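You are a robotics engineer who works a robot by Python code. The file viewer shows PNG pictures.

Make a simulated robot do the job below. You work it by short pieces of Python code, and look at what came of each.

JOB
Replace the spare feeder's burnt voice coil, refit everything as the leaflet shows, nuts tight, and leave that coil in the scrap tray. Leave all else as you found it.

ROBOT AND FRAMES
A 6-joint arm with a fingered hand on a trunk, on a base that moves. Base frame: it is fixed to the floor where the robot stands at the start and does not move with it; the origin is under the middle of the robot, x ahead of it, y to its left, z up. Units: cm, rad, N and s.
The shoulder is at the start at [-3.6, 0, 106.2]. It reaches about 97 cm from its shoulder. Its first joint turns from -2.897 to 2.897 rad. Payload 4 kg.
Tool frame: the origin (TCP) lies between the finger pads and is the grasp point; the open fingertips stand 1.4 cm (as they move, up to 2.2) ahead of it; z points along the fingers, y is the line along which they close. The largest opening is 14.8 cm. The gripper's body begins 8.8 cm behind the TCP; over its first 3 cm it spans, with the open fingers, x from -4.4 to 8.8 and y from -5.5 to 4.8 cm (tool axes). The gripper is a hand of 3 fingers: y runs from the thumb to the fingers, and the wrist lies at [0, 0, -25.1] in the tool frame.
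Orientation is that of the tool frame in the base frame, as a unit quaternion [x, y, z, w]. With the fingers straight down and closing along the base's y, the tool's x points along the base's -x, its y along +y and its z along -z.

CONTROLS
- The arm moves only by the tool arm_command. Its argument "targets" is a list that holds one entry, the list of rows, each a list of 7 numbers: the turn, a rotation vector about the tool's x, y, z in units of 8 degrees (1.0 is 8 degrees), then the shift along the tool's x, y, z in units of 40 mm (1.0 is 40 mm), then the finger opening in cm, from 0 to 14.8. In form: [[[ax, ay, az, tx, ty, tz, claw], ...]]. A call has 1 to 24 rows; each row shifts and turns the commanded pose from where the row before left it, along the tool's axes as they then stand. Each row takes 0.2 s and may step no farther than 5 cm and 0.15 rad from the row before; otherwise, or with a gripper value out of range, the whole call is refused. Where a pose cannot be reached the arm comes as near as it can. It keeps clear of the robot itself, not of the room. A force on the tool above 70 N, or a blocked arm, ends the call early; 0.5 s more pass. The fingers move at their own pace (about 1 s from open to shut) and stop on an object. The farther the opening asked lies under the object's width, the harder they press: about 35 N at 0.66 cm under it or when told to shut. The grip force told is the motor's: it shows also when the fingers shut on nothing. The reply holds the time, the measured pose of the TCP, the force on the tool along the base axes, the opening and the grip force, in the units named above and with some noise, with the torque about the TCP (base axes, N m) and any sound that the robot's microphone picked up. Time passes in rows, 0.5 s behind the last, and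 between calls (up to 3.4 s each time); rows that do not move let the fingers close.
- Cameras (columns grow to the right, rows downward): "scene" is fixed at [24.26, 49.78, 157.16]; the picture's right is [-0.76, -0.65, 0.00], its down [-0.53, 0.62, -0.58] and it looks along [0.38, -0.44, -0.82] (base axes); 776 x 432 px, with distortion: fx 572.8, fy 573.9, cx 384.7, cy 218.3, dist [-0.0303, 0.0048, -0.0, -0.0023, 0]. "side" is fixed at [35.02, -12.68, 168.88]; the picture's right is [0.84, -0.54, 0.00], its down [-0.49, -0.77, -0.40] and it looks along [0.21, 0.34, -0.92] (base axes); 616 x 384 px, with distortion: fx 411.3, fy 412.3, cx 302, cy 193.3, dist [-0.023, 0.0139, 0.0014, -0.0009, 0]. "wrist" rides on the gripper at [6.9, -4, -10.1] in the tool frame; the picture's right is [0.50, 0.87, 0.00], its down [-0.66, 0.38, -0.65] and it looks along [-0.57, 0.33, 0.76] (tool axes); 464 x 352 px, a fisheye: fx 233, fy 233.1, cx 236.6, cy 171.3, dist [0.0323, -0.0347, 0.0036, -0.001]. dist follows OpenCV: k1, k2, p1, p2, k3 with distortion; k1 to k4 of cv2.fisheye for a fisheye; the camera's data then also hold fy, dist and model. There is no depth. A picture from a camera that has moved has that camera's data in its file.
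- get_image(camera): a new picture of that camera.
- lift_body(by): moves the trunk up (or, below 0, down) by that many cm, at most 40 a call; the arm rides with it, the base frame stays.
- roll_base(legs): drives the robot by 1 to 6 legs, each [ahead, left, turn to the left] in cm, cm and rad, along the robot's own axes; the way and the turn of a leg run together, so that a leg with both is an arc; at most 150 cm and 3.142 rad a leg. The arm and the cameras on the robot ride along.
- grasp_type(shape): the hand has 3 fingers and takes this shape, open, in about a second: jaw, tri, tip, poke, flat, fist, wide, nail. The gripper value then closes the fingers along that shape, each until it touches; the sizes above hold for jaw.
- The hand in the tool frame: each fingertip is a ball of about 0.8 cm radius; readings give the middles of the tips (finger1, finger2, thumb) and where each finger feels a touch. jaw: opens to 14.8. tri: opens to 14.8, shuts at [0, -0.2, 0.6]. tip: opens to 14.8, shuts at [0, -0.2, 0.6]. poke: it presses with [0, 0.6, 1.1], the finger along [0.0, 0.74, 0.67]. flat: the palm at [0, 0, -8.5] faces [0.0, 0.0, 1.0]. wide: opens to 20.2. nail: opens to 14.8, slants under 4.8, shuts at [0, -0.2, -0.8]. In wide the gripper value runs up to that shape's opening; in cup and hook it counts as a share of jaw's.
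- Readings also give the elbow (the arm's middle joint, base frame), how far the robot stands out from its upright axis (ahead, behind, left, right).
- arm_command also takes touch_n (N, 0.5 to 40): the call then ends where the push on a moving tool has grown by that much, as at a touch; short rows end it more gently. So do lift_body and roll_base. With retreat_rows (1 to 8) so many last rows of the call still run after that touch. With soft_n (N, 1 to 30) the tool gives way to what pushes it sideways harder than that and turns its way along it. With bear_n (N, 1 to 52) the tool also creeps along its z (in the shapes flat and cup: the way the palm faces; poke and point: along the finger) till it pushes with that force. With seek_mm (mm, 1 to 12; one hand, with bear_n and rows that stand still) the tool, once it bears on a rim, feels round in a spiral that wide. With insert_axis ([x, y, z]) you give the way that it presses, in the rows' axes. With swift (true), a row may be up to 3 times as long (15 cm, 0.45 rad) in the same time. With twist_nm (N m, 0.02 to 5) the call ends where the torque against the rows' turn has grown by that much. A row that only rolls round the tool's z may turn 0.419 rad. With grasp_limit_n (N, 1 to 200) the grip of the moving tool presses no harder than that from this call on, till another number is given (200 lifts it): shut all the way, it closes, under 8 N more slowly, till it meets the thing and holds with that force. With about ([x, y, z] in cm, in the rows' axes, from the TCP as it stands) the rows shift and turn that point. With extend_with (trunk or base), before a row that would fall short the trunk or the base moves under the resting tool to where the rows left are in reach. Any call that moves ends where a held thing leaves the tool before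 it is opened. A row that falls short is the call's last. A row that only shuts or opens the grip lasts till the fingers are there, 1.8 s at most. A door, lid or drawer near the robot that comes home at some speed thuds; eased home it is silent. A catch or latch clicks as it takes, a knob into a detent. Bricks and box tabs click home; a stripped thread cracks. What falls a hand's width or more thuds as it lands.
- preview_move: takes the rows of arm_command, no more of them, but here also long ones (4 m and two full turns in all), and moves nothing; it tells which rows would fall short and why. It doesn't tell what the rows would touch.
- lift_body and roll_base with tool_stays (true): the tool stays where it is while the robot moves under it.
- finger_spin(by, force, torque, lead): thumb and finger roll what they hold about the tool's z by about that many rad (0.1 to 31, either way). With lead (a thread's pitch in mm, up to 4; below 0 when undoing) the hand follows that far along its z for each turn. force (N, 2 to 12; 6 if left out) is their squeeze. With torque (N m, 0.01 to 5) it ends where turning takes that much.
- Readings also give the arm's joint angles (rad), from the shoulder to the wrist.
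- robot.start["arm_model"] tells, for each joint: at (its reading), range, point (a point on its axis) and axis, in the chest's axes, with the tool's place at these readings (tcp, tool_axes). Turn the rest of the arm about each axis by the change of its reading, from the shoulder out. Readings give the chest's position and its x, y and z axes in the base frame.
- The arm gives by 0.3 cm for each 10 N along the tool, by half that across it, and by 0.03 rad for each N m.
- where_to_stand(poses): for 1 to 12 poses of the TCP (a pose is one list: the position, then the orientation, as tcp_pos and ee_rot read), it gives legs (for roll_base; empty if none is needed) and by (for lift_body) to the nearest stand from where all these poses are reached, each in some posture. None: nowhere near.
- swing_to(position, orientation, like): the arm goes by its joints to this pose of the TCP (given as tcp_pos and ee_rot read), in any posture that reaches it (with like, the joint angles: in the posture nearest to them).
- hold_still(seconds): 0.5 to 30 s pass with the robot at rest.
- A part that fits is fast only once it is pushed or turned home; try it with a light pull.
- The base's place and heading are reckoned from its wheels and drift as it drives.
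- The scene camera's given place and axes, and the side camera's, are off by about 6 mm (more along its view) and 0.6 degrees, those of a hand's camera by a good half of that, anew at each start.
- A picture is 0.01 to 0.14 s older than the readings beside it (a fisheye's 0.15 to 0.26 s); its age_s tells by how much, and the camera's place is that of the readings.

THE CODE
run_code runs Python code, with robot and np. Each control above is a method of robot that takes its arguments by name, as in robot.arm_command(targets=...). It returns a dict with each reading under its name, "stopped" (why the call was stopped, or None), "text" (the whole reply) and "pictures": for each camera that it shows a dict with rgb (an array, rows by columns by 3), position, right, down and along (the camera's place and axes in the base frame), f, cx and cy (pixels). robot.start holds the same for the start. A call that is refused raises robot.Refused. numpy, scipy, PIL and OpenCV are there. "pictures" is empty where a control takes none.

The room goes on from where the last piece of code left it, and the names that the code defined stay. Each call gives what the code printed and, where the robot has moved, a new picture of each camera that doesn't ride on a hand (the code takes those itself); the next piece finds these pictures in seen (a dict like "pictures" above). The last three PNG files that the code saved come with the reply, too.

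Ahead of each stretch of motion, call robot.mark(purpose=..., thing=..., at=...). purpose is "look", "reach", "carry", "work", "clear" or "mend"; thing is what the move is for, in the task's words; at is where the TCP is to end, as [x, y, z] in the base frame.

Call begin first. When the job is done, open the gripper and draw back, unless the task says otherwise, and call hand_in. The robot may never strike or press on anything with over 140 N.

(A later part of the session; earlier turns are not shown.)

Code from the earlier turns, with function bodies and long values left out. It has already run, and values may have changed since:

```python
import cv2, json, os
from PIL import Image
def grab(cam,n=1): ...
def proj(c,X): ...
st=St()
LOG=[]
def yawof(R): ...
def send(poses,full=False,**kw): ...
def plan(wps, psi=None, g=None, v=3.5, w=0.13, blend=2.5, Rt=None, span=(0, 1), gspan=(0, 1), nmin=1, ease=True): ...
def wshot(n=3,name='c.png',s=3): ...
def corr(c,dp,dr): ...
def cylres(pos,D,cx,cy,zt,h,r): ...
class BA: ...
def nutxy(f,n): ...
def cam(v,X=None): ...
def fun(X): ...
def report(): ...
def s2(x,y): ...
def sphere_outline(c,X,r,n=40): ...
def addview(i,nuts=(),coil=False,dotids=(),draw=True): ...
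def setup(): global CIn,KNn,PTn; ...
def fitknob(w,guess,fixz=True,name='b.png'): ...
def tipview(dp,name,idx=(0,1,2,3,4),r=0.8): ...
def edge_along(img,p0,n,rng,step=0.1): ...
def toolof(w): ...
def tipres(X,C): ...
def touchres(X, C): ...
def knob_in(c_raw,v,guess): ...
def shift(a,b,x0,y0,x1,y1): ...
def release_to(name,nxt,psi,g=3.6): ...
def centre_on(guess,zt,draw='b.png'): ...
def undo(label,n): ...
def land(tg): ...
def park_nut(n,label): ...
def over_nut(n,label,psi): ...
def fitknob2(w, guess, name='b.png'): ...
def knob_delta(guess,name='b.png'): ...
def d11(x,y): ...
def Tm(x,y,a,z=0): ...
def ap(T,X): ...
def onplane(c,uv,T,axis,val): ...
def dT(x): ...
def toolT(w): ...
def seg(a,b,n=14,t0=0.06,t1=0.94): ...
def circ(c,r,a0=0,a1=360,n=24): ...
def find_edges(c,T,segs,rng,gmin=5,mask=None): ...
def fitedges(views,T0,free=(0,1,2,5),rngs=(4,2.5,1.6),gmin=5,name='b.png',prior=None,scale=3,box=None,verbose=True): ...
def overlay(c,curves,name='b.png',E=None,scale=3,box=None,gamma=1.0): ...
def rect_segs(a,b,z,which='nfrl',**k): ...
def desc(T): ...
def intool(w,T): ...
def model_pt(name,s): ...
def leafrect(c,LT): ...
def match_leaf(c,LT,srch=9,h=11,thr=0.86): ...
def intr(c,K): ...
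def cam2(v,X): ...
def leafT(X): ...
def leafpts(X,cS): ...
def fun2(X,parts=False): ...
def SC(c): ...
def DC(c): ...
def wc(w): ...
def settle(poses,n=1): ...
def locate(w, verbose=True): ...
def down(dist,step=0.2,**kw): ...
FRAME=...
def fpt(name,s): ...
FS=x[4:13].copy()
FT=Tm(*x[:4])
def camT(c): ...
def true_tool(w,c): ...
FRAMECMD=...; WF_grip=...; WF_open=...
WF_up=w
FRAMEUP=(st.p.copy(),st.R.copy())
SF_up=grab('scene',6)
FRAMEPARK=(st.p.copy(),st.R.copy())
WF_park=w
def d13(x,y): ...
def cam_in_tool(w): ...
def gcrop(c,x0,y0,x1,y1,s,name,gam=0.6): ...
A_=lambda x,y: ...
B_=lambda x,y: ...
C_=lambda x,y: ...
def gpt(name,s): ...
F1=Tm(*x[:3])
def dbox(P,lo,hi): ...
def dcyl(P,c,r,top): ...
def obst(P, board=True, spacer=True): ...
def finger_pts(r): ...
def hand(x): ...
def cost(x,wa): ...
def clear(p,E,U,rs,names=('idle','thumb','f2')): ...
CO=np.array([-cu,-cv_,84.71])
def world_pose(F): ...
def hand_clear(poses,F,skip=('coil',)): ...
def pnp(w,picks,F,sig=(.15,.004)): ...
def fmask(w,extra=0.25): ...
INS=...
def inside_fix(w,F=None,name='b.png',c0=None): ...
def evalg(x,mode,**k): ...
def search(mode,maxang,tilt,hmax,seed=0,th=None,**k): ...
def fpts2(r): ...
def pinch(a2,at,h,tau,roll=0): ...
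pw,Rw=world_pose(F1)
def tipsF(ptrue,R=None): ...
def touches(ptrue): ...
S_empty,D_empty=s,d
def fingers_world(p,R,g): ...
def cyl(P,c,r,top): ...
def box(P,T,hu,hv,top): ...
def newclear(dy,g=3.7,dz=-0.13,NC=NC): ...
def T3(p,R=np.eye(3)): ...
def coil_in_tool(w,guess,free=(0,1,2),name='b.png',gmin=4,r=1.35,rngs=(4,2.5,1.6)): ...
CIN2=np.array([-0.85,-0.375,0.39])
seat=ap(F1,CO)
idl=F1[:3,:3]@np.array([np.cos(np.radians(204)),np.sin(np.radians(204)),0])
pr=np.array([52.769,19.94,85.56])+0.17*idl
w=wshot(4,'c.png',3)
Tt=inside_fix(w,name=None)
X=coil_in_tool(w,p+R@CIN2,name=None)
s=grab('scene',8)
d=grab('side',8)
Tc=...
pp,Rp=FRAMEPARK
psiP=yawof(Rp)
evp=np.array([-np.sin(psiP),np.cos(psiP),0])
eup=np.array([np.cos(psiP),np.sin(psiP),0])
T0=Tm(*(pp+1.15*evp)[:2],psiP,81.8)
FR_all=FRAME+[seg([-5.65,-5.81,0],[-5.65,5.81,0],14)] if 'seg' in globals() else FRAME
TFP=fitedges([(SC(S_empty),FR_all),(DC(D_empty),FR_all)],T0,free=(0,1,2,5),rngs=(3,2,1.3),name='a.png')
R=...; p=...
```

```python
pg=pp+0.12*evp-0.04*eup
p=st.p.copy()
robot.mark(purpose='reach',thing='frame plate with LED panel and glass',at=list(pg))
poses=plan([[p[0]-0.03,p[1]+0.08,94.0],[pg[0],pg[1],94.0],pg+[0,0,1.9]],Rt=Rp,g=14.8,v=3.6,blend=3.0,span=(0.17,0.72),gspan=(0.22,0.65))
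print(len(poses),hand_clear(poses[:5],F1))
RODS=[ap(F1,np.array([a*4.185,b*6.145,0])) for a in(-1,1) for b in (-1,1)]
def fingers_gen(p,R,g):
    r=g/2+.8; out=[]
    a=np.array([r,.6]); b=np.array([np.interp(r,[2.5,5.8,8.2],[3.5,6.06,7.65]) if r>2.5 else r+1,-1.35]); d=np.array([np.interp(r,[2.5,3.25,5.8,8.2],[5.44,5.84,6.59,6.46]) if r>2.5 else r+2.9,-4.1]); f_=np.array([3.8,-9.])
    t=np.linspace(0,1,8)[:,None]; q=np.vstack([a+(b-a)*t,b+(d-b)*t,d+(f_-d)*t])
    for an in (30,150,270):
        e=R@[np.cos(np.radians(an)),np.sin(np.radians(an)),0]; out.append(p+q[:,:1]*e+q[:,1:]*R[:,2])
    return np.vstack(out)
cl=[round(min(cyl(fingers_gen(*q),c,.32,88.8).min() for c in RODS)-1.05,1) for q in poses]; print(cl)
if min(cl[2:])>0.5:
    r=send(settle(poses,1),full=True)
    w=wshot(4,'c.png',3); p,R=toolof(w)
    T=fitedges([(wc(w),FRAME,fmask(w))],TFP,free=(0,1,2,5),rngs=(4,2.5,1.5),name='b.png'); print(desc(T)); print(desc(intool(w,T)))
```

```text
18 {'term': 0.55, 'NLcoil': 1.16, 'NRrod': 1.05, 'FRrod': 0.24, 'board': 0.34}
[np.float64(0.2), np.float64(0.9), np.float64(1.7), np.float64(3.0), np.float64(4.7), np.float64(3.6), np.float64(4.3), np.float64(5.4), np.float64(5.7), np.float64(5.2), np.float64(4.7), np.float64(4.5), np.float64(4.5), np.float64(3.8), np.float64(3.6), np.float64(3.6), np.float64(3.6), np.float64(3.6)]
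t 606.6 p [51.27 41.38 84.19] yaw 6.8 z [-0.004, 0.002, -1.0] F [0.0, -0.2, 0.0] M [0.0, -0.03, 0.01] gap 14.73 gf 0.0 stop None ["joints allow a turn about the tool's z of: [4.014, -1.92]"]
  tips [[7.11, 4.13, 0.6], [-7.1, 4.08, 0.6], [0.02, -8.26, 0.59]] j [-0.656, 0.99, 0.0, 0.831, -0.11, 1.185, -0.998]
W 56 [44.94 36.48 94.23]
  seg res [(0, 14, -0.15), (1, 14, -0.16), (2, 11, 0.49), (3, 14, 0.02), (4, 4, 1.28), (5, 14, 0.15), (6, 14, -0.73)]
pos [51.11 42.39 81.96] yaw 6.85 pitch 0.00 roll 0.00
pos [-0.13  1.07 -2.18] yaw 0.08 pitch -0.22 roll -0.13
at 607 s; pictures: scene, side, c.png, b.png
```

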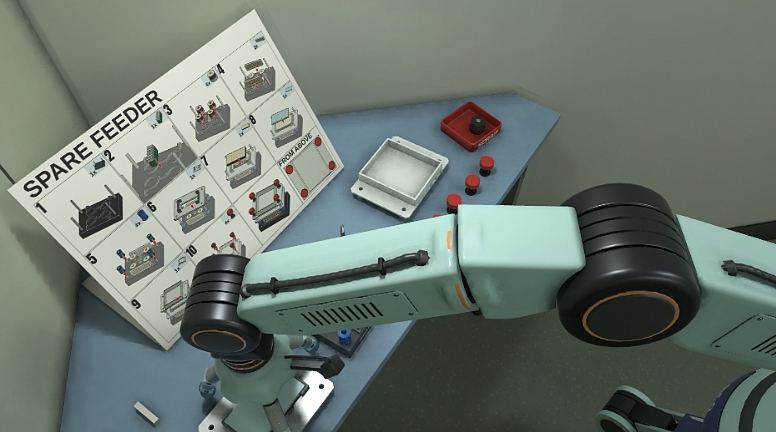

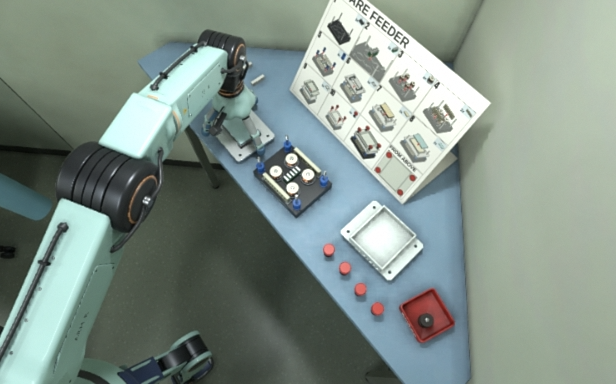

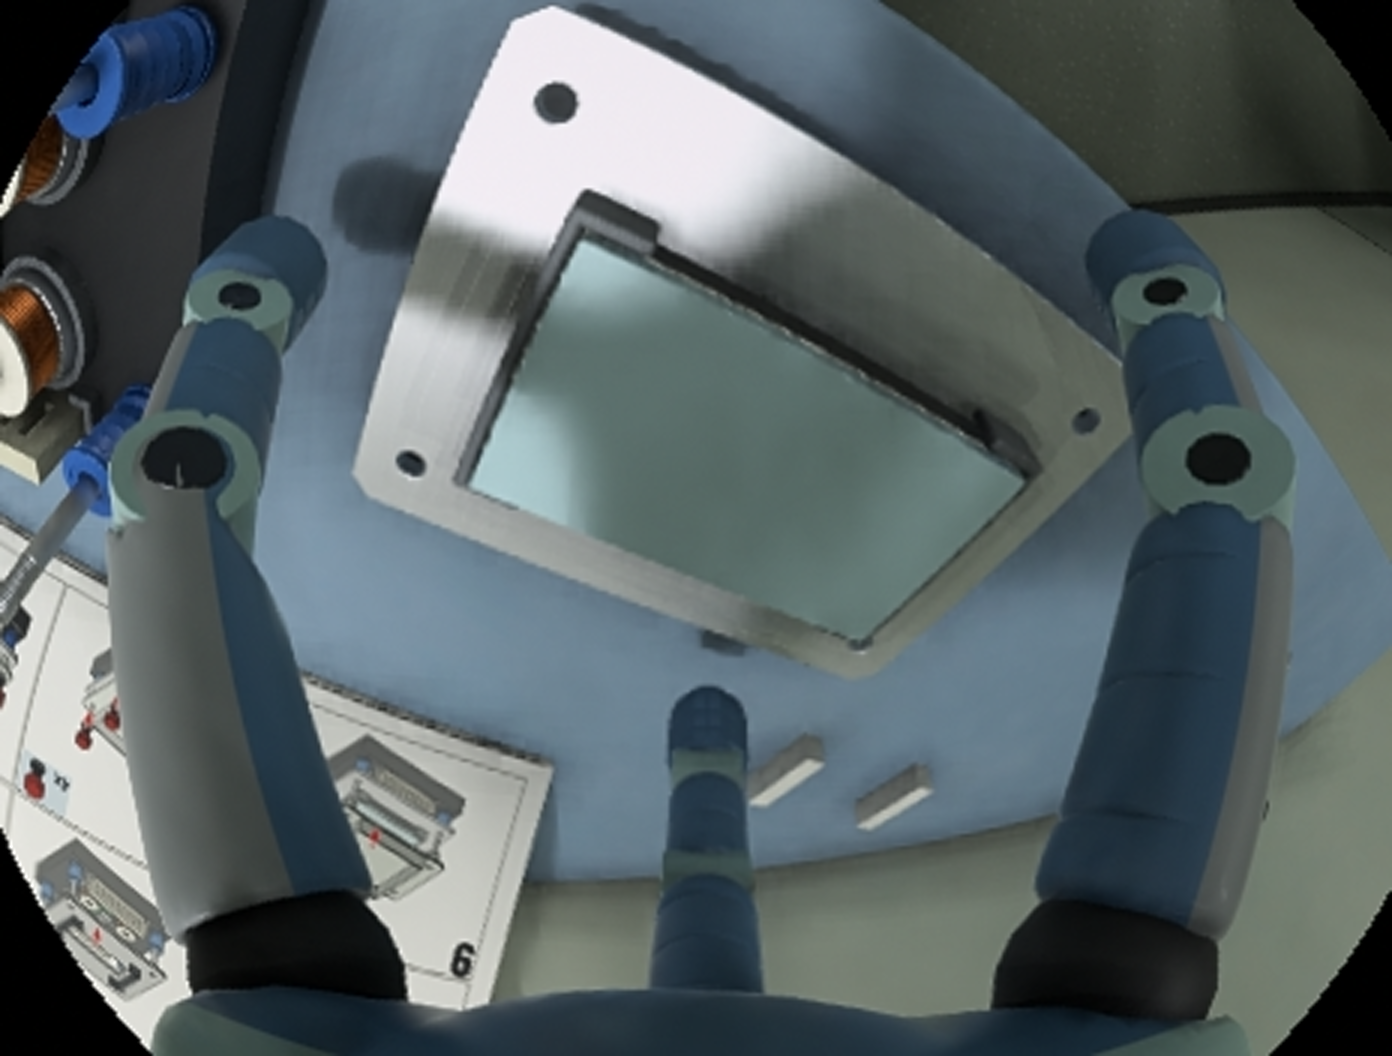

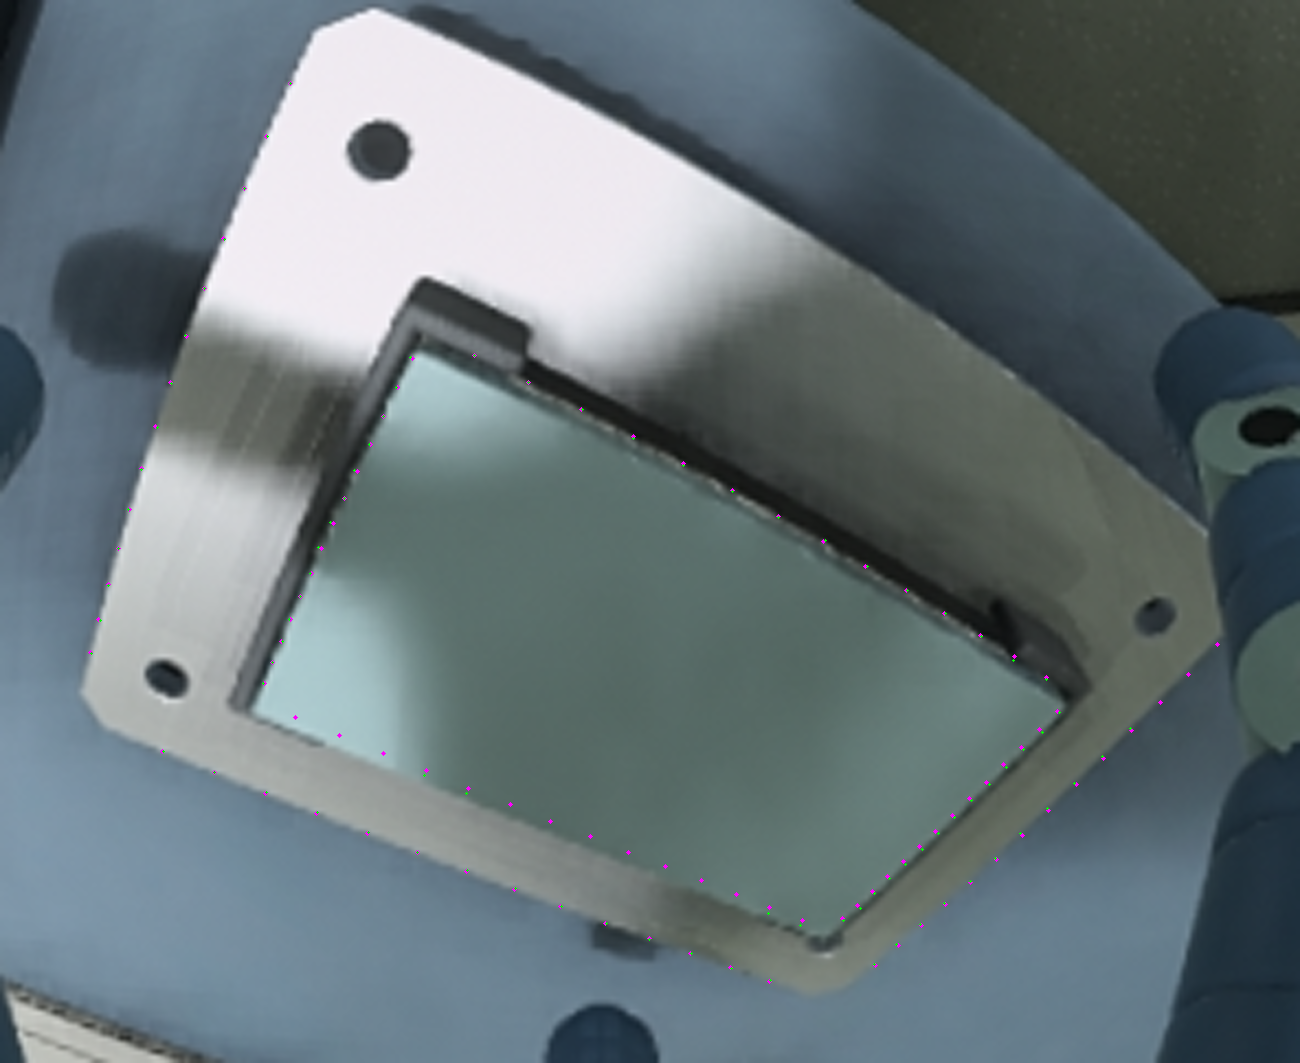

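```python
d=grab('side',8)
q=proj(DC(d),ap(F1,np.array([0,0,84.]))).astype(int); x,y=q
ims=[(255*(c['f32'][y-42:y+42,x-44:x+44]/255)**0.8).clip(0,255).astype(np.uint8) for c in (D_empty,d)]
Image.fromarray(cv2.resize(np.hstack(ims),None,fx=8,fy=8,interpolation=cv2.INTER_CUBIC)).save('a.png')
print('feeder shift px',shift(D_empty,d,x-5,y-35,x+38,y-2))
Fd=fitedges([(DC(d),INS+[circ(CO,1.35)])],F1,free=(0,1,5),rngs=(2,1.3),gmin=4,name=None); print(desc(Fd))
Fd0=fitedges([(DC(D_empty),INS)],F1,free=(0,1,5),rngs=(2,1.3),gmin=4,name=None); print(desc(Fd0))
HOL=lambda r:[circ([a*4.185,b*6.145,0],r,n=16) for a,b in ((-1,-1),(1,-1),(-1,1))]
FRAME2=FRAME[:3]+[seg([-5.65,-5.81,0],[-5.65,5.81,0],14)]+HOL(0.39)
T=fitedges([(wc(w),FRAME2,fmask(w,0.0))],T,free=(0,1,2,3,4,5),rngs=(2.5,1.5,1.2),name='b.png'); print(desc(T)); print(desc(intool(w,T)))
T=fitedges([(wc(w),FRAME2,fmask(w,0.0))],Tm(T[0,3],T[1,3],np.radians(6.85),T[2,3]),free=(0,1,2,5),rngs=(1.5,1.2),name=None); print(desc(T)); print(desc(intool(w,T)))
w_=WF_up; p,R=toolof(w_); ps_=yawof(R)
Tu=fitedges([(wc(w_),FRAME2,fmask(w_,0.0))],Tm(*(p+1.12*np.array([-np.sin(ps_),np.cos(ps_),0]))[:2],ps_,p[2]-0.3),free=(0,1,2,5),rngs=(2.5,1.5,1.2),name='c.png'); print('WF_up',desc(intool(w_,Tu)))
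```

```text
feeder shift px (array([-0.01,  0.  ]), 0.04)
  seg res [(0, 20, -0.1), (1, 20, 0.2), (2, 4, -0.05), (3, 4, -0.1), (4, 24, 0.1), (5, 24, 0.19), (6, 24, 0.2), (7, 14, 0.2), (8, 6, 0.0), (9, 6, -0.05), (10, 10, -0.1), (11, 8, -0.1), (12, 24, 0.1)]
pos [55.1  23.67  0.  ] yaw 10.20 pitch 0.00 roll 0.00
  seg res [(0, 20, -0.1), (1, 20, 0.2), (2, 4, -0.06), (3, 4, -0.11), (4, 24, 0.1), (5, 24, 0.19), (6, 24, 0.2), (7, 14, 0.21), (8, 6, -0.0), (9, 6, -0.05), (10, 10, -0.14), (11, 8, -0.1)]
pos [55.1  23.68  0.  ] yaw 10.20 pitch 0.00 roll 0.00
  seg res [(0, 14, -0.08), (1, 14, 0.24), (2, 13, -0.13), (3, 13, 0.03), (4, 16, -0.49), (5, 16, -0.4), (6, 14, -0.46)]
pos [51.26 42.39 81.84] yaw 7.17 pitch 0.38 roll 0.38
pos [ 0.02  1.06 -2.29] yaw 0.41 pitch 0.16 roll 0.25
  seg res [(0, 14, -0.37), (1, 14, 0.37), (2, 13, -0.47), (3, 13, 0.21), (4, 16, -0.46), (5, 15, -0.44), (6, 14, -0.5)]
pos [51.26 42.41 81.84] yaw 7.10 pitch 0.00 roll 0.00
pos [ 0.02  1.07 -2.3 ] yaw 0.33 pitch -0.22 roll -0.13
  seg res [(0, 10, -0.18), (1, 12, 0.22), (2, 11, -0.03), (3, 9, -0.23), (4, 16, -0.6), (5, 16, -0.45)]
WF_up pos [-0.1   1.14 -0.43] yaw 0.35 pitch -0.13 roll 0.10
at 607 s; pictures: a.png, b.png, c.png
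```

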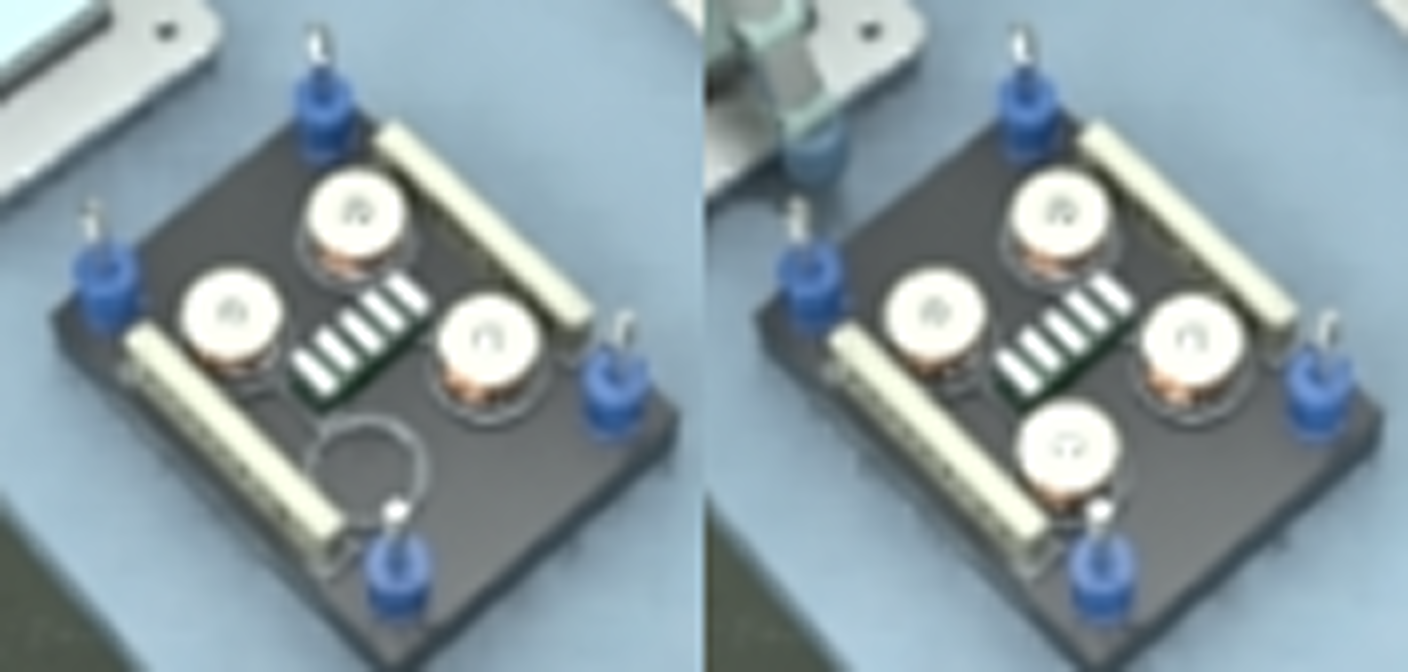

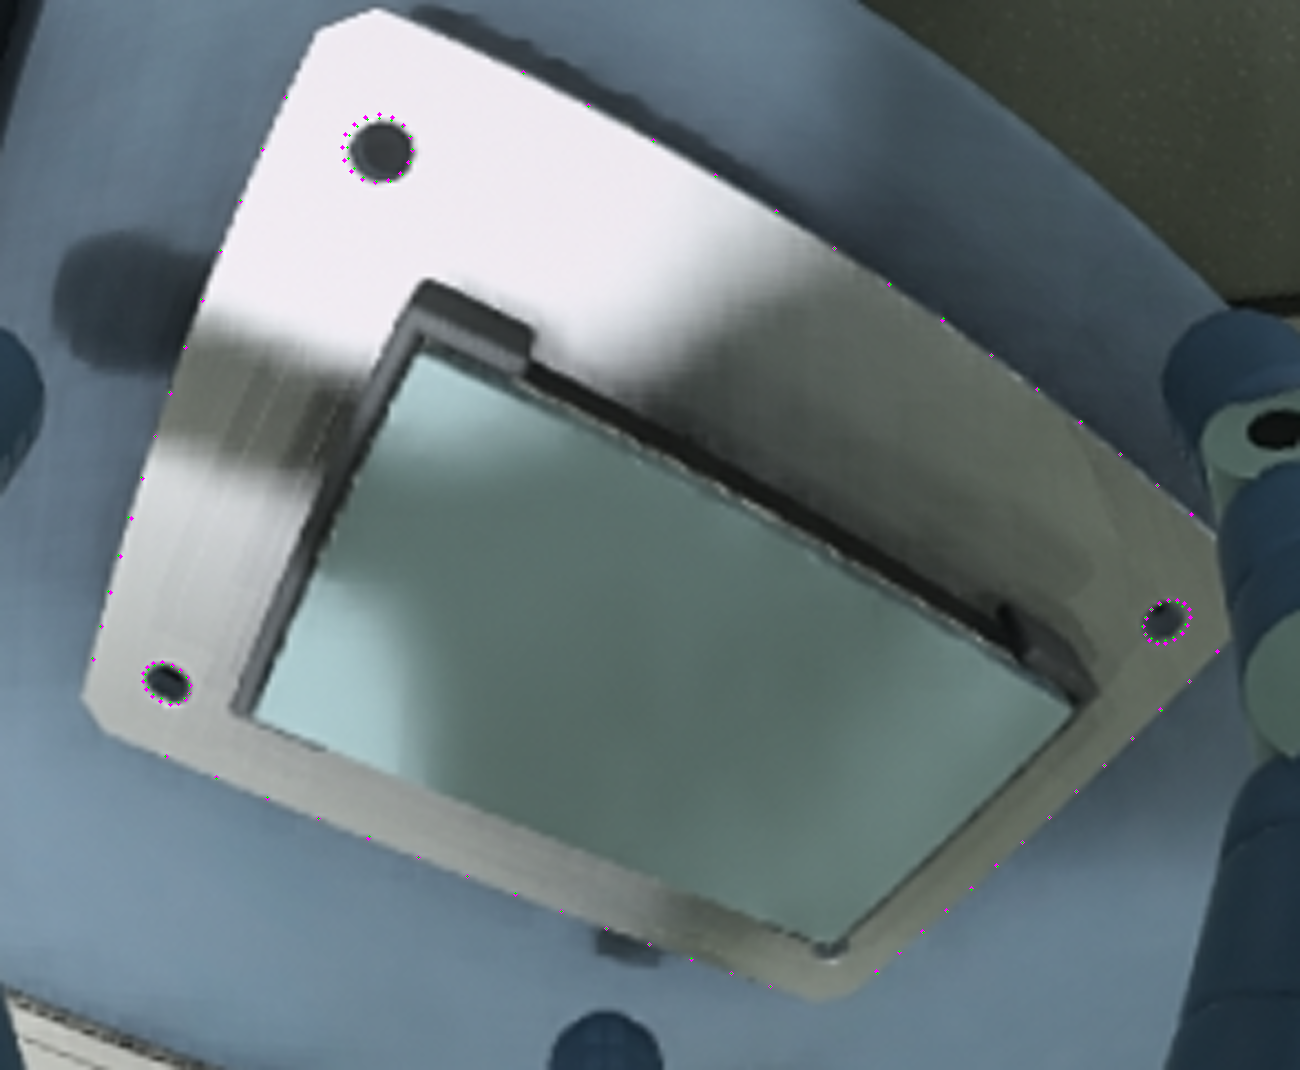

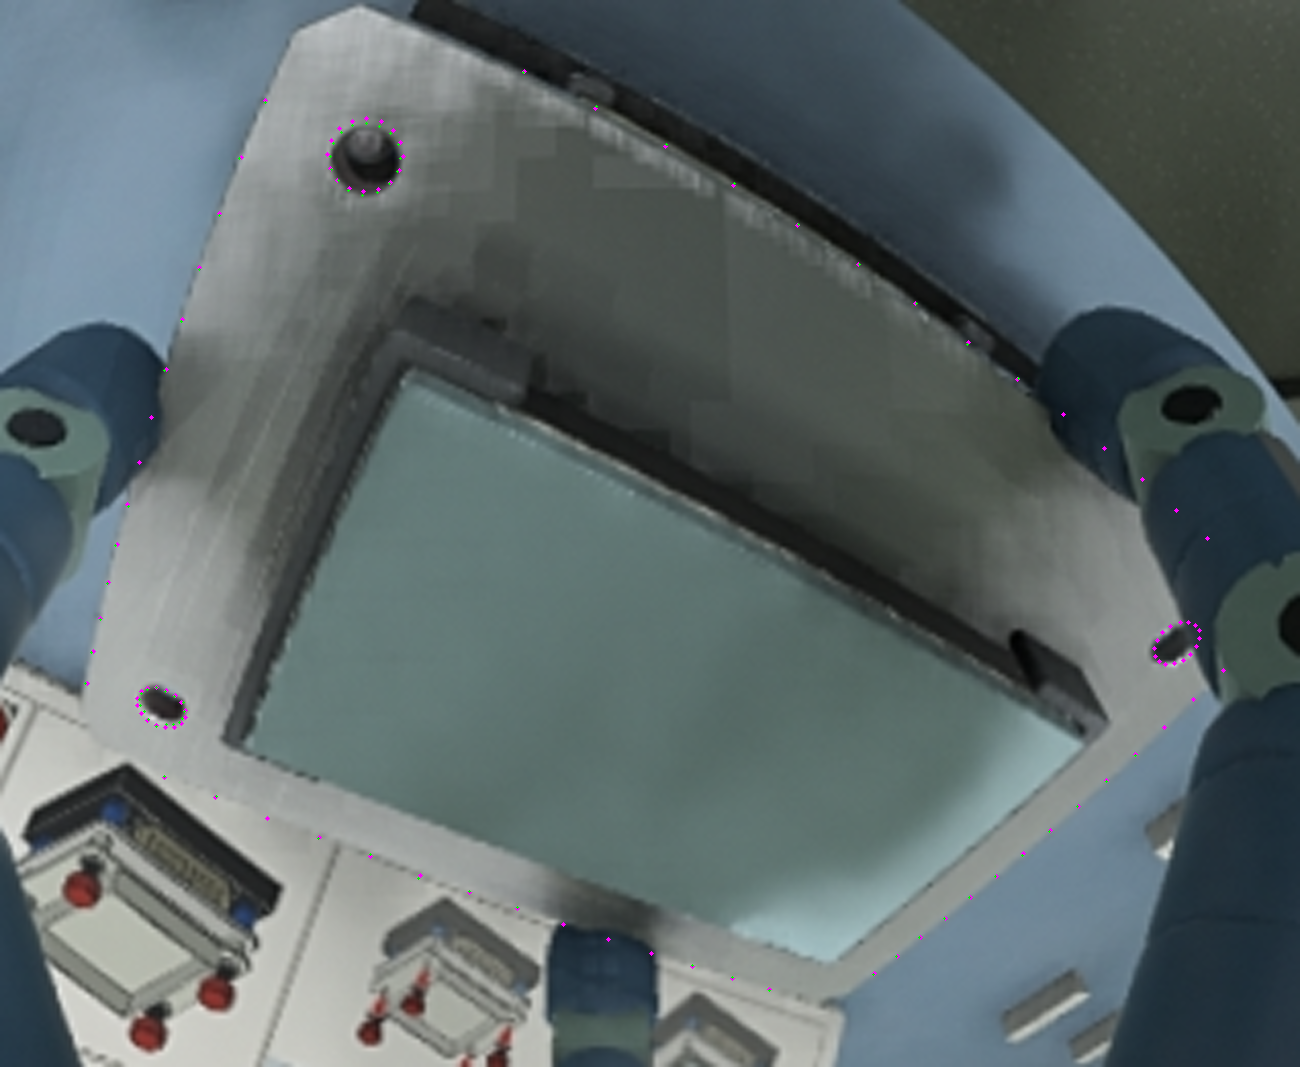

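```python
pg2=pg+0.03*evp
robot.mark(purpose='reach',thing='frame plate with LED panel and glass',at=list(pg2))
r=send(plan([pg2],v=0.8,ease=False),touch_n=5)
if not r['stopped']:
    r=send(settle([(pg2,Rp,0.0)],2),grasp_limit_n=14,full=True)
    w=wshot(4,'c.png',3)
    T=fitedges([(wc(w),FRAME2,fmask(w,0.0))],T,free=(0,1,2,5),rngs=(3,1.5,1.2),name=None); print(desc(T)); print(desc(intool(w,T)))
    print([ (l['time_s'],l['finger_gap'],l['grasp_force'],l.get('touch')) for l in LOG if l['finger_gap']>10 and l['grasp_force']>8])
```

```text
t 607.8 p [51.46 41.4  82.2 ] yaw 6.8 z [-0.004, -0.0, -1.0] F [0.2, 0.4, -0.3] M [0.01, -0.03, -0.02] gap 14.73 gf 0.1 stop None ["joints allow a turn about the tool's z of: [4.014, -1.92]"]
t 609.7 p [51.44 41.37 82.21] yaw 6.8 z [-0.002, -0.0, -1.0] F [-1.6, -1.2, 0.3] M [-0.09, -0.03, 0.0] gap 12.74 gf 14.0 stop None ['mean force: [-0.36, 0.01, -0.17]', 'touch: [[5.6, 3.4, 0.54], [-5.75, 3.55, 0.72], [0.06, -6.4, 0.54]]', "joints allow a turn about the tool's z of: [4.014, -1.92]"]
  tips [[6.04, 3.34, 0.55], [-6.3, 3.43, 0.68], [-0.07, -6.91, 0.71]] j [-0.653, 1.014, 0.0, 0.84, -0.113, 1.155, -0.997]
W 57 [44.92 36.51 92.3 ]
  seg res [(0, 11, -0.28), (1, 10, 0.57), (2, 11, -0.35), (3, 9, 0.17), (4, 16, -0.65), (5, 16, -0.45)]
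pos [51.27 42.45 81.75] yaw 7.18 pitch 0.00 roll 0.00
pos [ 0.03  1.11 -0.46] yaw 0.41 pitch -0.11 roll -0.01
[(539.1, 11.76, 9.8, [[5.54, 3.36, 0.64], [-5.51, 3.18, 0.57], [0.01, -5.03, 0.65]]), (540.4, 11.79, 9.9, [[5.55, 3.19, 0.62], [-5.47, 3.09, 0.64], [0.01, -5.06, 0.66]]), (543.1, 11.8, 10.1, [[5.57, 3.19, 0.59], [-5.54, 3.18, 0.78], [0.0, -5.23, 0.62]]), (546.3, 11.86, 9.8, [[5.41, 3.15, 0.67], [-5.55, 3.12, 0.73], [0.06, -5.1, 0.67]]), (548.2, 11.8, 9.7, [[5.49, 3.21, 0.61], [-5.49, 3.26, 0.59], [-0.01, -5.1, 0.68]]), (555.0, 12.91, 13.9, [[5.63, 3.37, 0.72], [-5.74, 3.51, 0.64], [0.08, -6.48, 0.51]]), (558.2, 12.84, 13.9, [[5.75, 3.48, 0.71], [-5.73, 3.61, 0.62], [0.0, -6.32, 0.62]]), (561.5, 12.82, 13.8, [[5.74, 3.59, 0.71], [-5.72, 3.73, 0.6], [-0.01, -6.32, 0.56]]), (563.1, 12.84, 13.6, [[5.68, 3.56, 0.75], [-5.75, 3.73, 0.65], [0.02, -6.23, 0.58]]), (564.5, 12.84, 14.3, [[5.65, 3.55, 0.76], [-5.76, 3.71, 0.63], [-0.01, -6.22, 0.63]]), (609.7, 12.74, 14.0, [[5.6, 3.4, 0.54], [-5.75, 3.55, 0.72], [0.06, -6.4, 0.54]])]
at 610 s; pictures: scene, side, c.png
```

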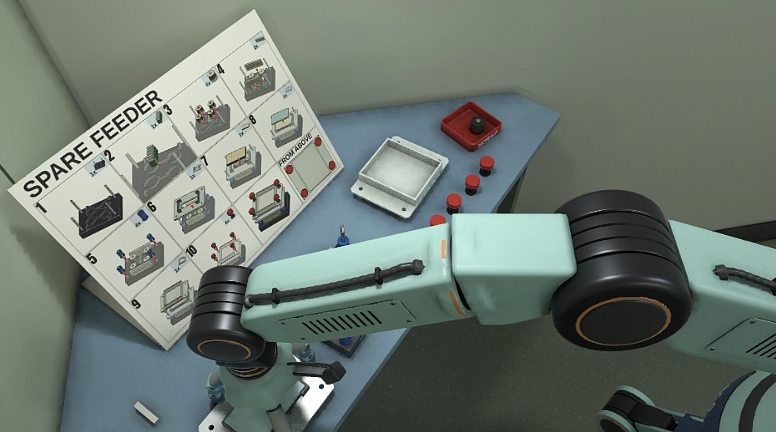

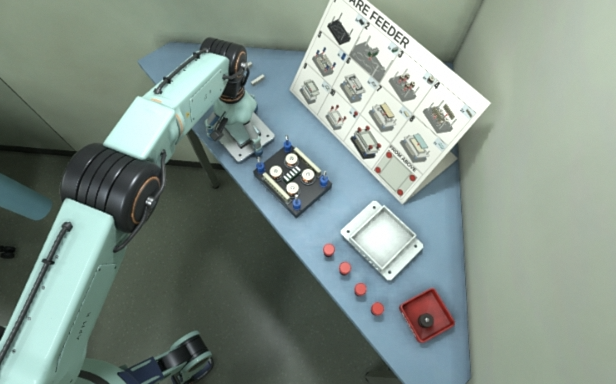

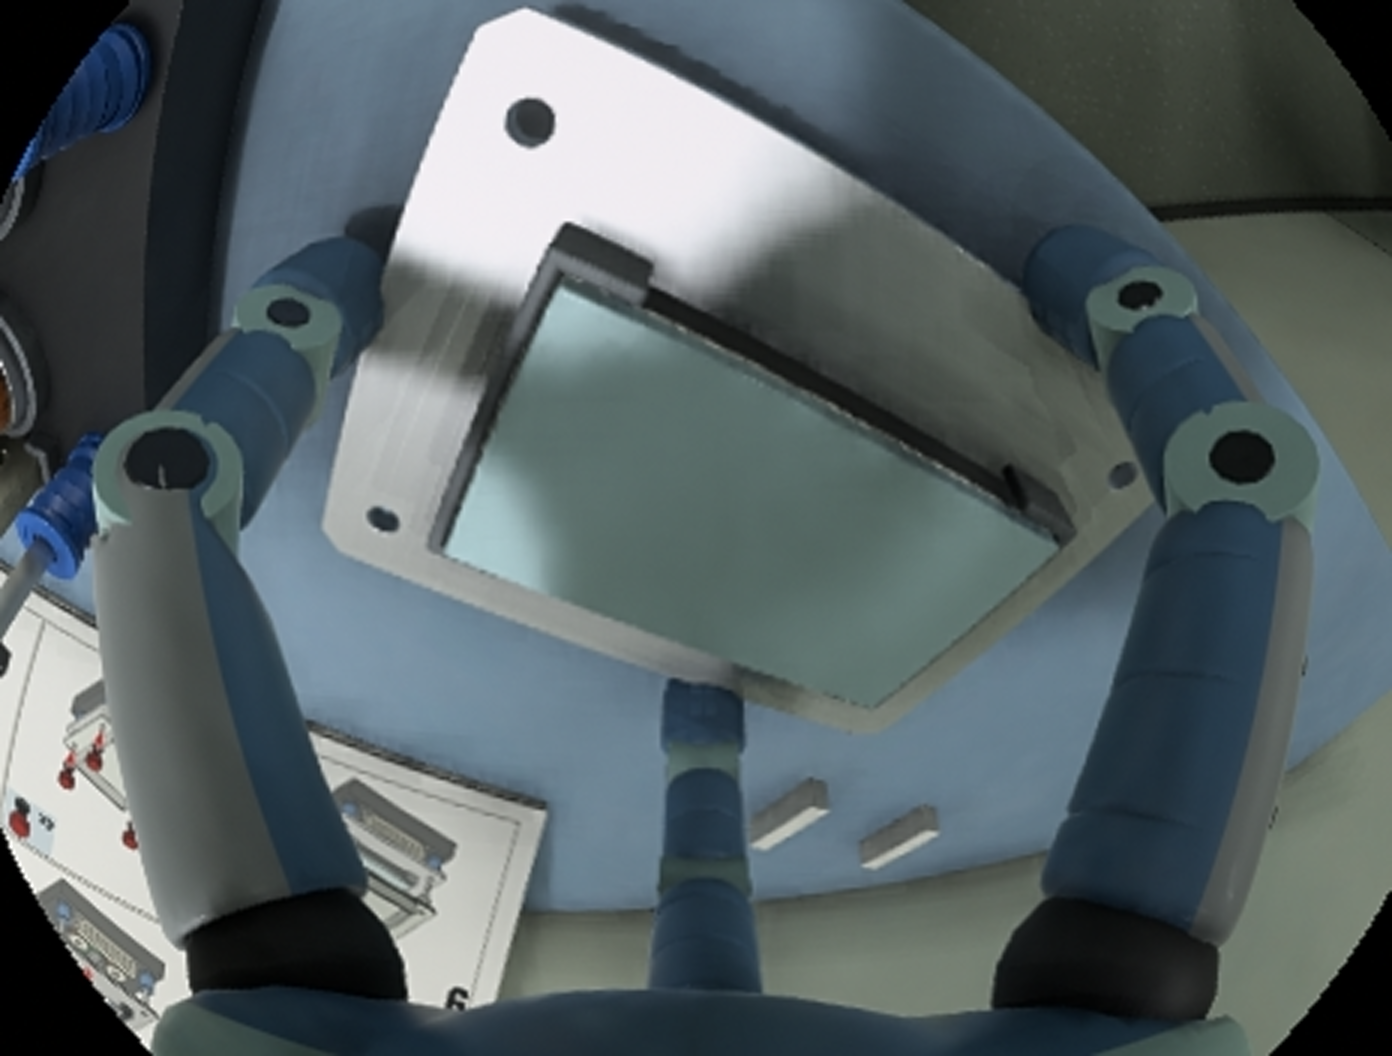

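```python
def plate_in_tool(w_,g=(0,1.1,-0.43),name=None,free=(0,1,2,5),model=None):
    p,R=toolof(w_); ps_=yawof(R); T0=Tm(*p[:2],ps_,p[2])@Tm(g[0],g[1],0.005,g[2])
    T=fitedges([(wc(w_),model or FRAME2,fmask(w_,0.0))],T0,free=free,rngs=(3,1.5,1.2),name=name,verbose=False); return intool(w_,T)
Popen=plate_in_tool(WF_open,(0,0.9,-0.43)); print('seated ref',desc(Popen))
print('grip ref',desc(plate_in_tool(WF_grip,(0,0.98,-0.43))))
Pnow=plate_in_tool(w); print('now',desc(Pnow))
pc,Rc=FRAMECMD; psiC=yawof(Rc); Lc=Tm(0,0,psiC)[:3,:3]
dlt=Popen[:3,3]-Pnow[:3,3]+np.array([0.03,-0.04,0]); dlt[2]=0
tgt=pc+Lc@dlt+[0,0,4.15]; print(dlt,tgt)
robot.mark(purpose='carry',thing='frame plate with LED panel and glass',at=list(tgt-[0,0,4.15]))
p=st.p.copy()
first=[(p+[0,0,z],st.R,st.g) for z in (0.25,0.9)]
sp_,st.p=st.p.copy(),first[-1][0].copy()
poses=plan([[p[0],p[1],92.6],[tgt[0],tgt[1],92.6],tgt],Rt=Rc,v=2.4,blend=2.0,span=(0.3,0.85)); st.p=sp_
poses=first+poses
for q in poses: print(np.round(q[0],1),end=' ')
r=send(settle(poses,1),full=True)
w=wshot(6,'c.png',3); Pnow=plate_in_tool(w,name='b.png'); print('now',desc(Pnow))
```

```text
seated ref pos [-0.03  0.86 -0.47] yaw 0.04 pitch -0.11 roll -0.01
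grip ref pos [-0.06  0.97 -0.36] yaw 0.09 pitch -0.12 roll 0.10
now pos [ 0.03  1.11 -0.46] yaw 0.40 pitch -0.11 roll -0.01
[-0.027 -0.283  0.   ] [55.202 22.431 90.19 ]
[51.3 41.3 82.4] [51.3 41.3 83. ] [51.3 41.3 83.7] [51.3 41.3 85.5] [51.3 41.3 87.8] [51.3 41.3 90.1] [51.4 40.7 92.2] [51.9 38.6 92.6] [52.3 36.3 92.6] [52.8 34.1 92.6] [53.3 31.8 92.6] [53.7 29.6 92.6] [54.2 27.3 92.6] [54.7 25.1 92.6] [55.1 23.  92.1] [55.2 22.4 90.7] [55.2 22.4 90.2] t 613.6 p [55.28 22.48 90.29] yaw 10.0 z [-0.002, 0.002, -1.0] F [-0.7, 0.7, -3.3] M [-0.06, 0.0, 0.01] gap 12.6 gf 13.9 stop None ['touch: [[5.42, 3.34, 0.65], [-5.89, 3.5, 0.63], [-0.03, -5.99, 0.66]]', "joints allow a turn about the tool's z of: [4.363, -1.571]"]
  tips [[5.94, 3.44, 0.76], [-6.39, 3.63, 0.7], [-0.04, -6.71, 0.66]] j [-0.379, 0.686, 0.0, 1.206, -0.07, 1.089, -1.34]
W 58 [ 49.09  17.23 100.34]
now pos [-0.06  1.18 -0.43] yaw 0.77 pitch -0.10 roll -0.13
at 614 s; pictures: scene, side, c.png, b.png
```

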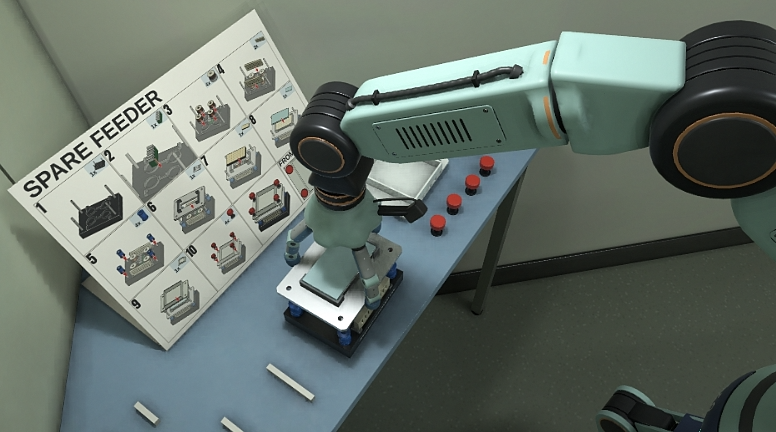

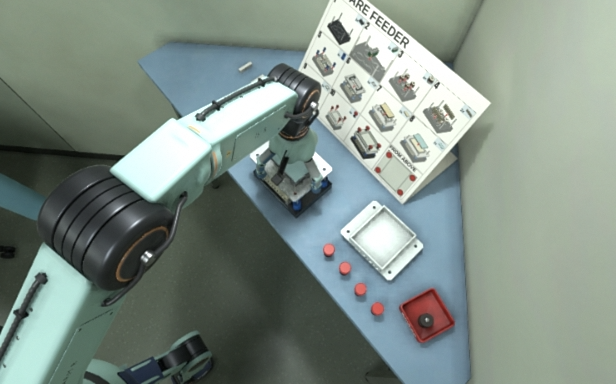

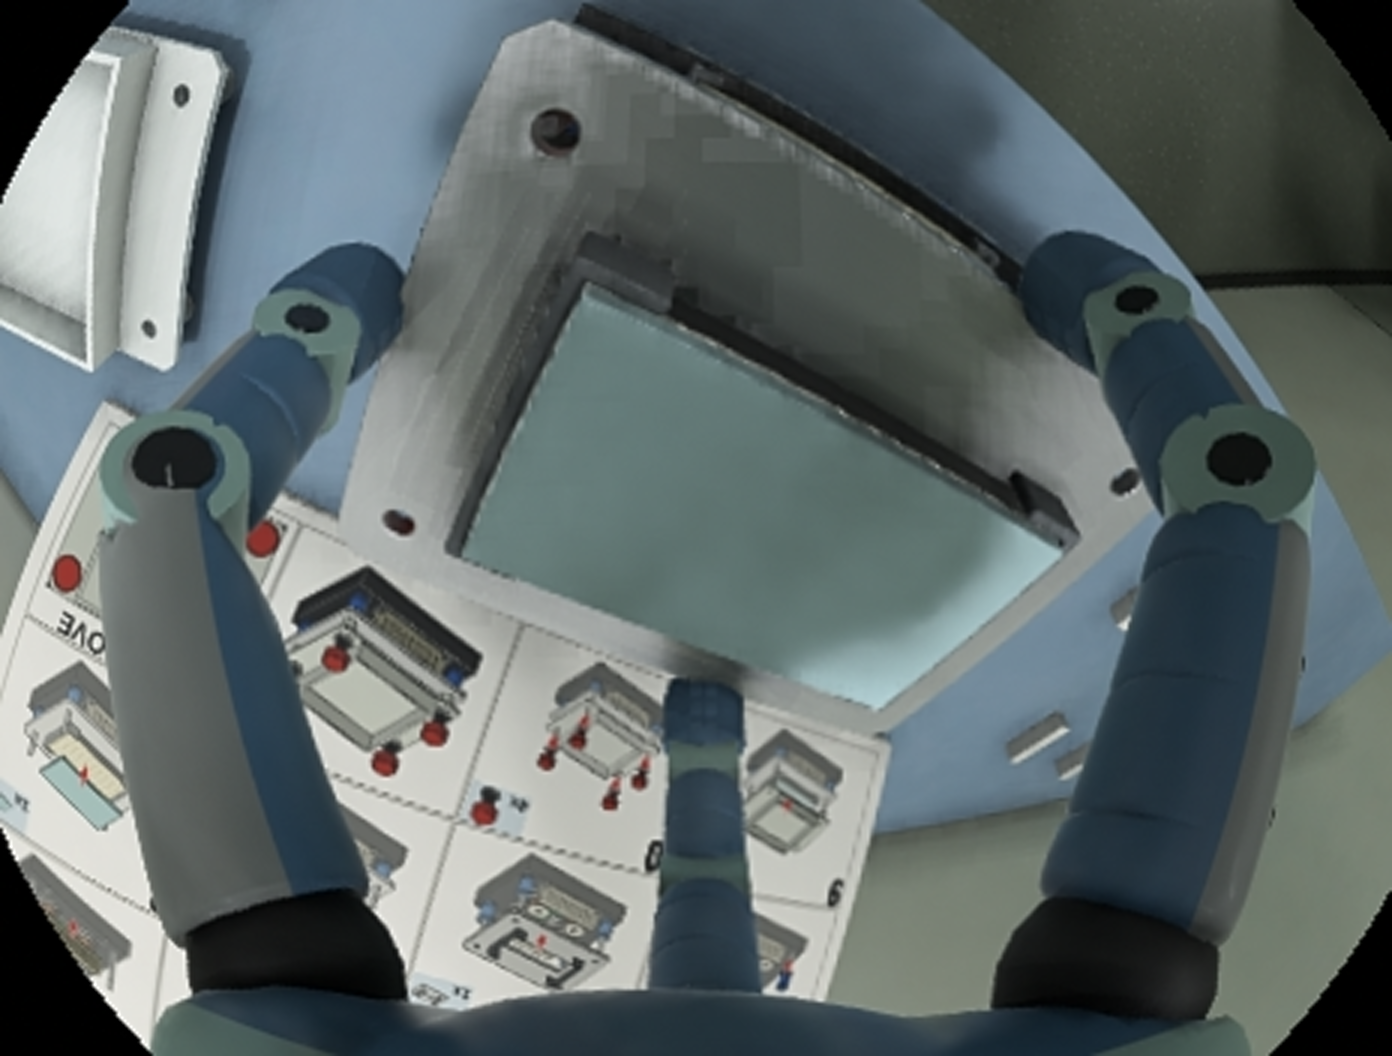

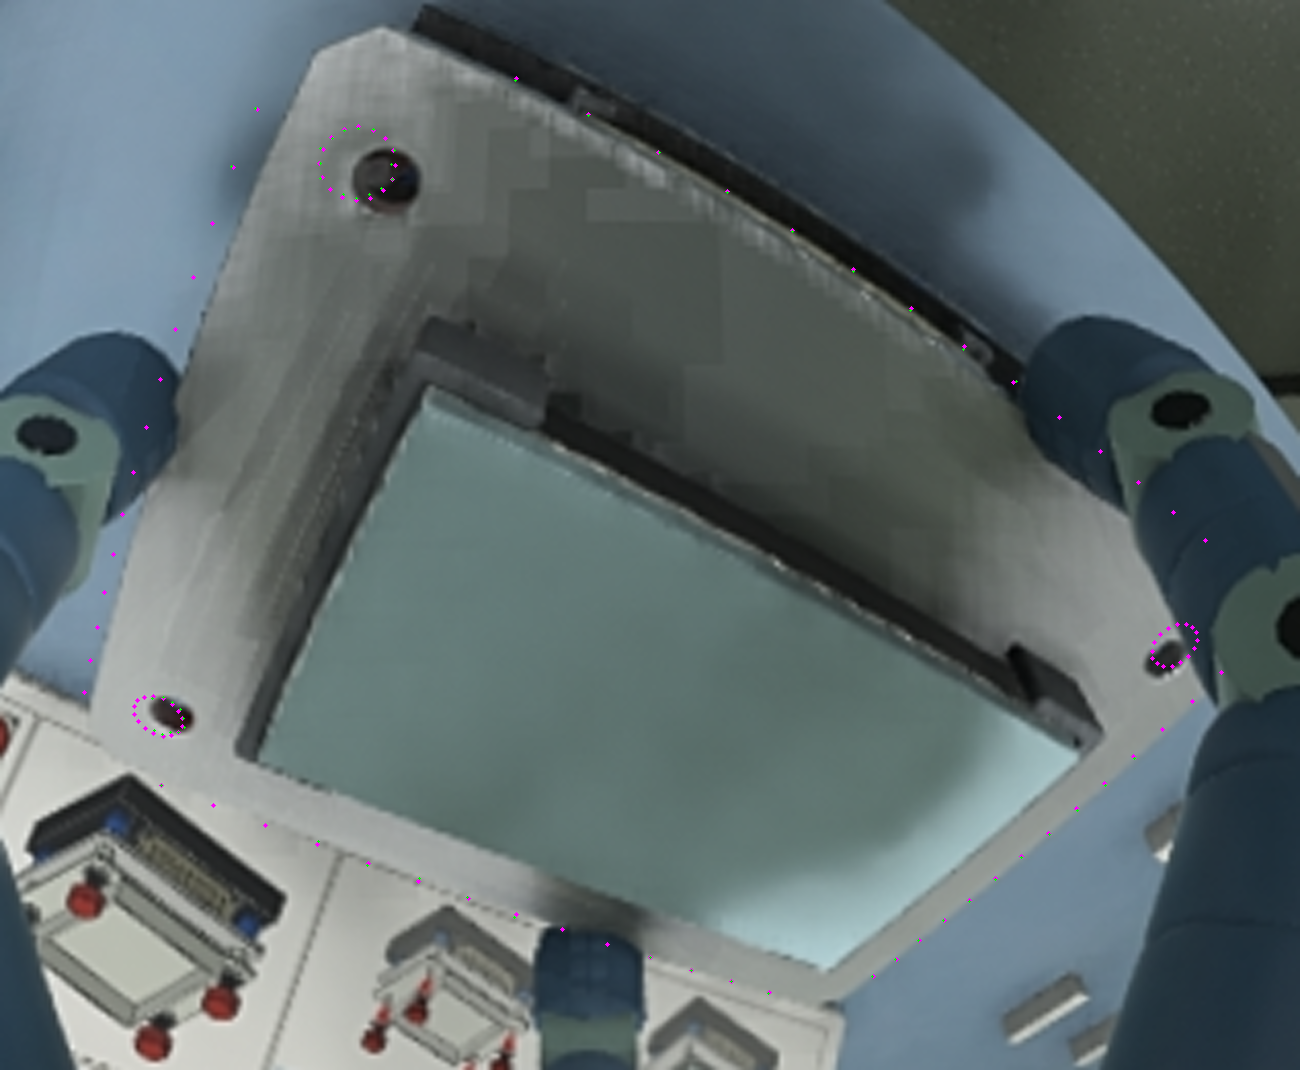

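```python
FRAME2=FRAME[:3]+[seg([-5.65,-5.81,0],[-5.65,5.81,0],14)]+HOL(0.35)
w2=wshot(6,None)
print('creep px',shift(w,w2,170,30,200,58))
Popen=plate_in_tool(WF_open,(0,0.9,-0.43)); print('seated ref',desc(Popen))
print('up ref',desc(plate_in_tool(WF_up,(0,1.14,-0.43))))
print('up ref',desc(plate_in_tool(WF_up,(0,1.14,-0.43),free=range(6))))
Pnow=plate_in_tool(w2,(0.05,1.5,-0.45)); print('now',desc(Pnow))
P6=plate_in_tool(w2,(0.05,1.5,-0.45),name='b.png',free=range(6)); print('now',desc(P6))
s=grab('scene',8); d=grab('side',8)
HOL4=[circ([a*4.185,b*6.145,0],0.35,n=12) for a in(-1,1) for b in (-1,1)]
M=FRAME[:3]+[seg([-5.65,-5.81,0],[-5.65,5.81,0],14)]+HOL4
for nm,ss in (('up ref',SF_up),('now',s)):
    T=fitedges([(SC(ss),M)],Tm(55.0,23.85,0.18,89.82),free=(0,1,5),rngs=(3,1.5,1.2),gmin=8,name='a.png' if nm=='now' else None); print(nm,desc(T))
for nm,ww in (('open',WF_open),('up',WF_up),('now',w2)):
    print(nm,desc(true_tool(ww,locate(ww))))
i1=overlay(wc(WF_up),[np.zeros((1,3))+[0,0,80]],None,box=(160,18,210,62),scale=14,gamma=0.6)
i2=overlay(wc(w2),[np.zeros((1,3))+[0,0,80]],None,box=(160,18,210,62),scale=14,gamma=0.6)
Image.fromarray(np.hstack([i1,i2])).save('c.png')
```

```text
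W 59 [ 49.09  17.23 100.34]
creep px (array([0., 0.]), 0.01)
seated ref pos [-0.03  0.87 -0.47] yaw 0.03 pitch -0.11 roll -0.01
up ref pos [-0.11  1.14 -0.45] yaw 0.37 pitch -0.13 roll 0.10
up ref pos [-0.07  1.15 -0.44] yaw 0.20 pitch 0.65 roll 0.30
now pos [ 0.13  1.42 -0.61] yaw -0.30 pitch -0.10 roll -0.12
now pos [ 0.12  1.43 -0.56] yaw -0.42 pitch 0.73 roll -0.28
  seg res [(0, 9, -0.14), (1, 7, 0.31), (2, 14, -0.23), (3, 9, 0.06), (4, 12, -0.01), (5, 12, -0.0), (7, 12, -0.04)]
up ref pos [54.98 23.86 89.82] yaw 10.55 pitch 0.00 roll 0.00
  seg res [(0, 9, -0.18), (1, 7, 0.3), (2, 14, -0.3), (3, 13, -0.37), (4, 12, -0.05), (5, 12, -0.16), (7, 12, -0.1)]
now pos [54.95 23.91 89.82] yaw 9.64 pitch 0.00 roll 0.00
leaflet 23 shift [-0.041 -0.048  0.167] [-0.001  0.001  0.001]
open pos [55.2  22.76 86.23] yaw 10.33 pitch 0.08 roll 0.09
leaflet 30 shift [ 0.008 -0.076 -0.002] [0.    0.001 0.001]
up pos [55.28 22.71 90.26] yaw 10.34 pitch 0.16 roll -0.04
leaflet 33 shift [-0.11  -0.045 -0.028] [-0.001  0.002  0.001]
now pos [55.15 22.42 90.24] yaw 9.99 pitch 0.09 roll 0.25
at 614 s; pictures: b.png, a.png, c.png
```

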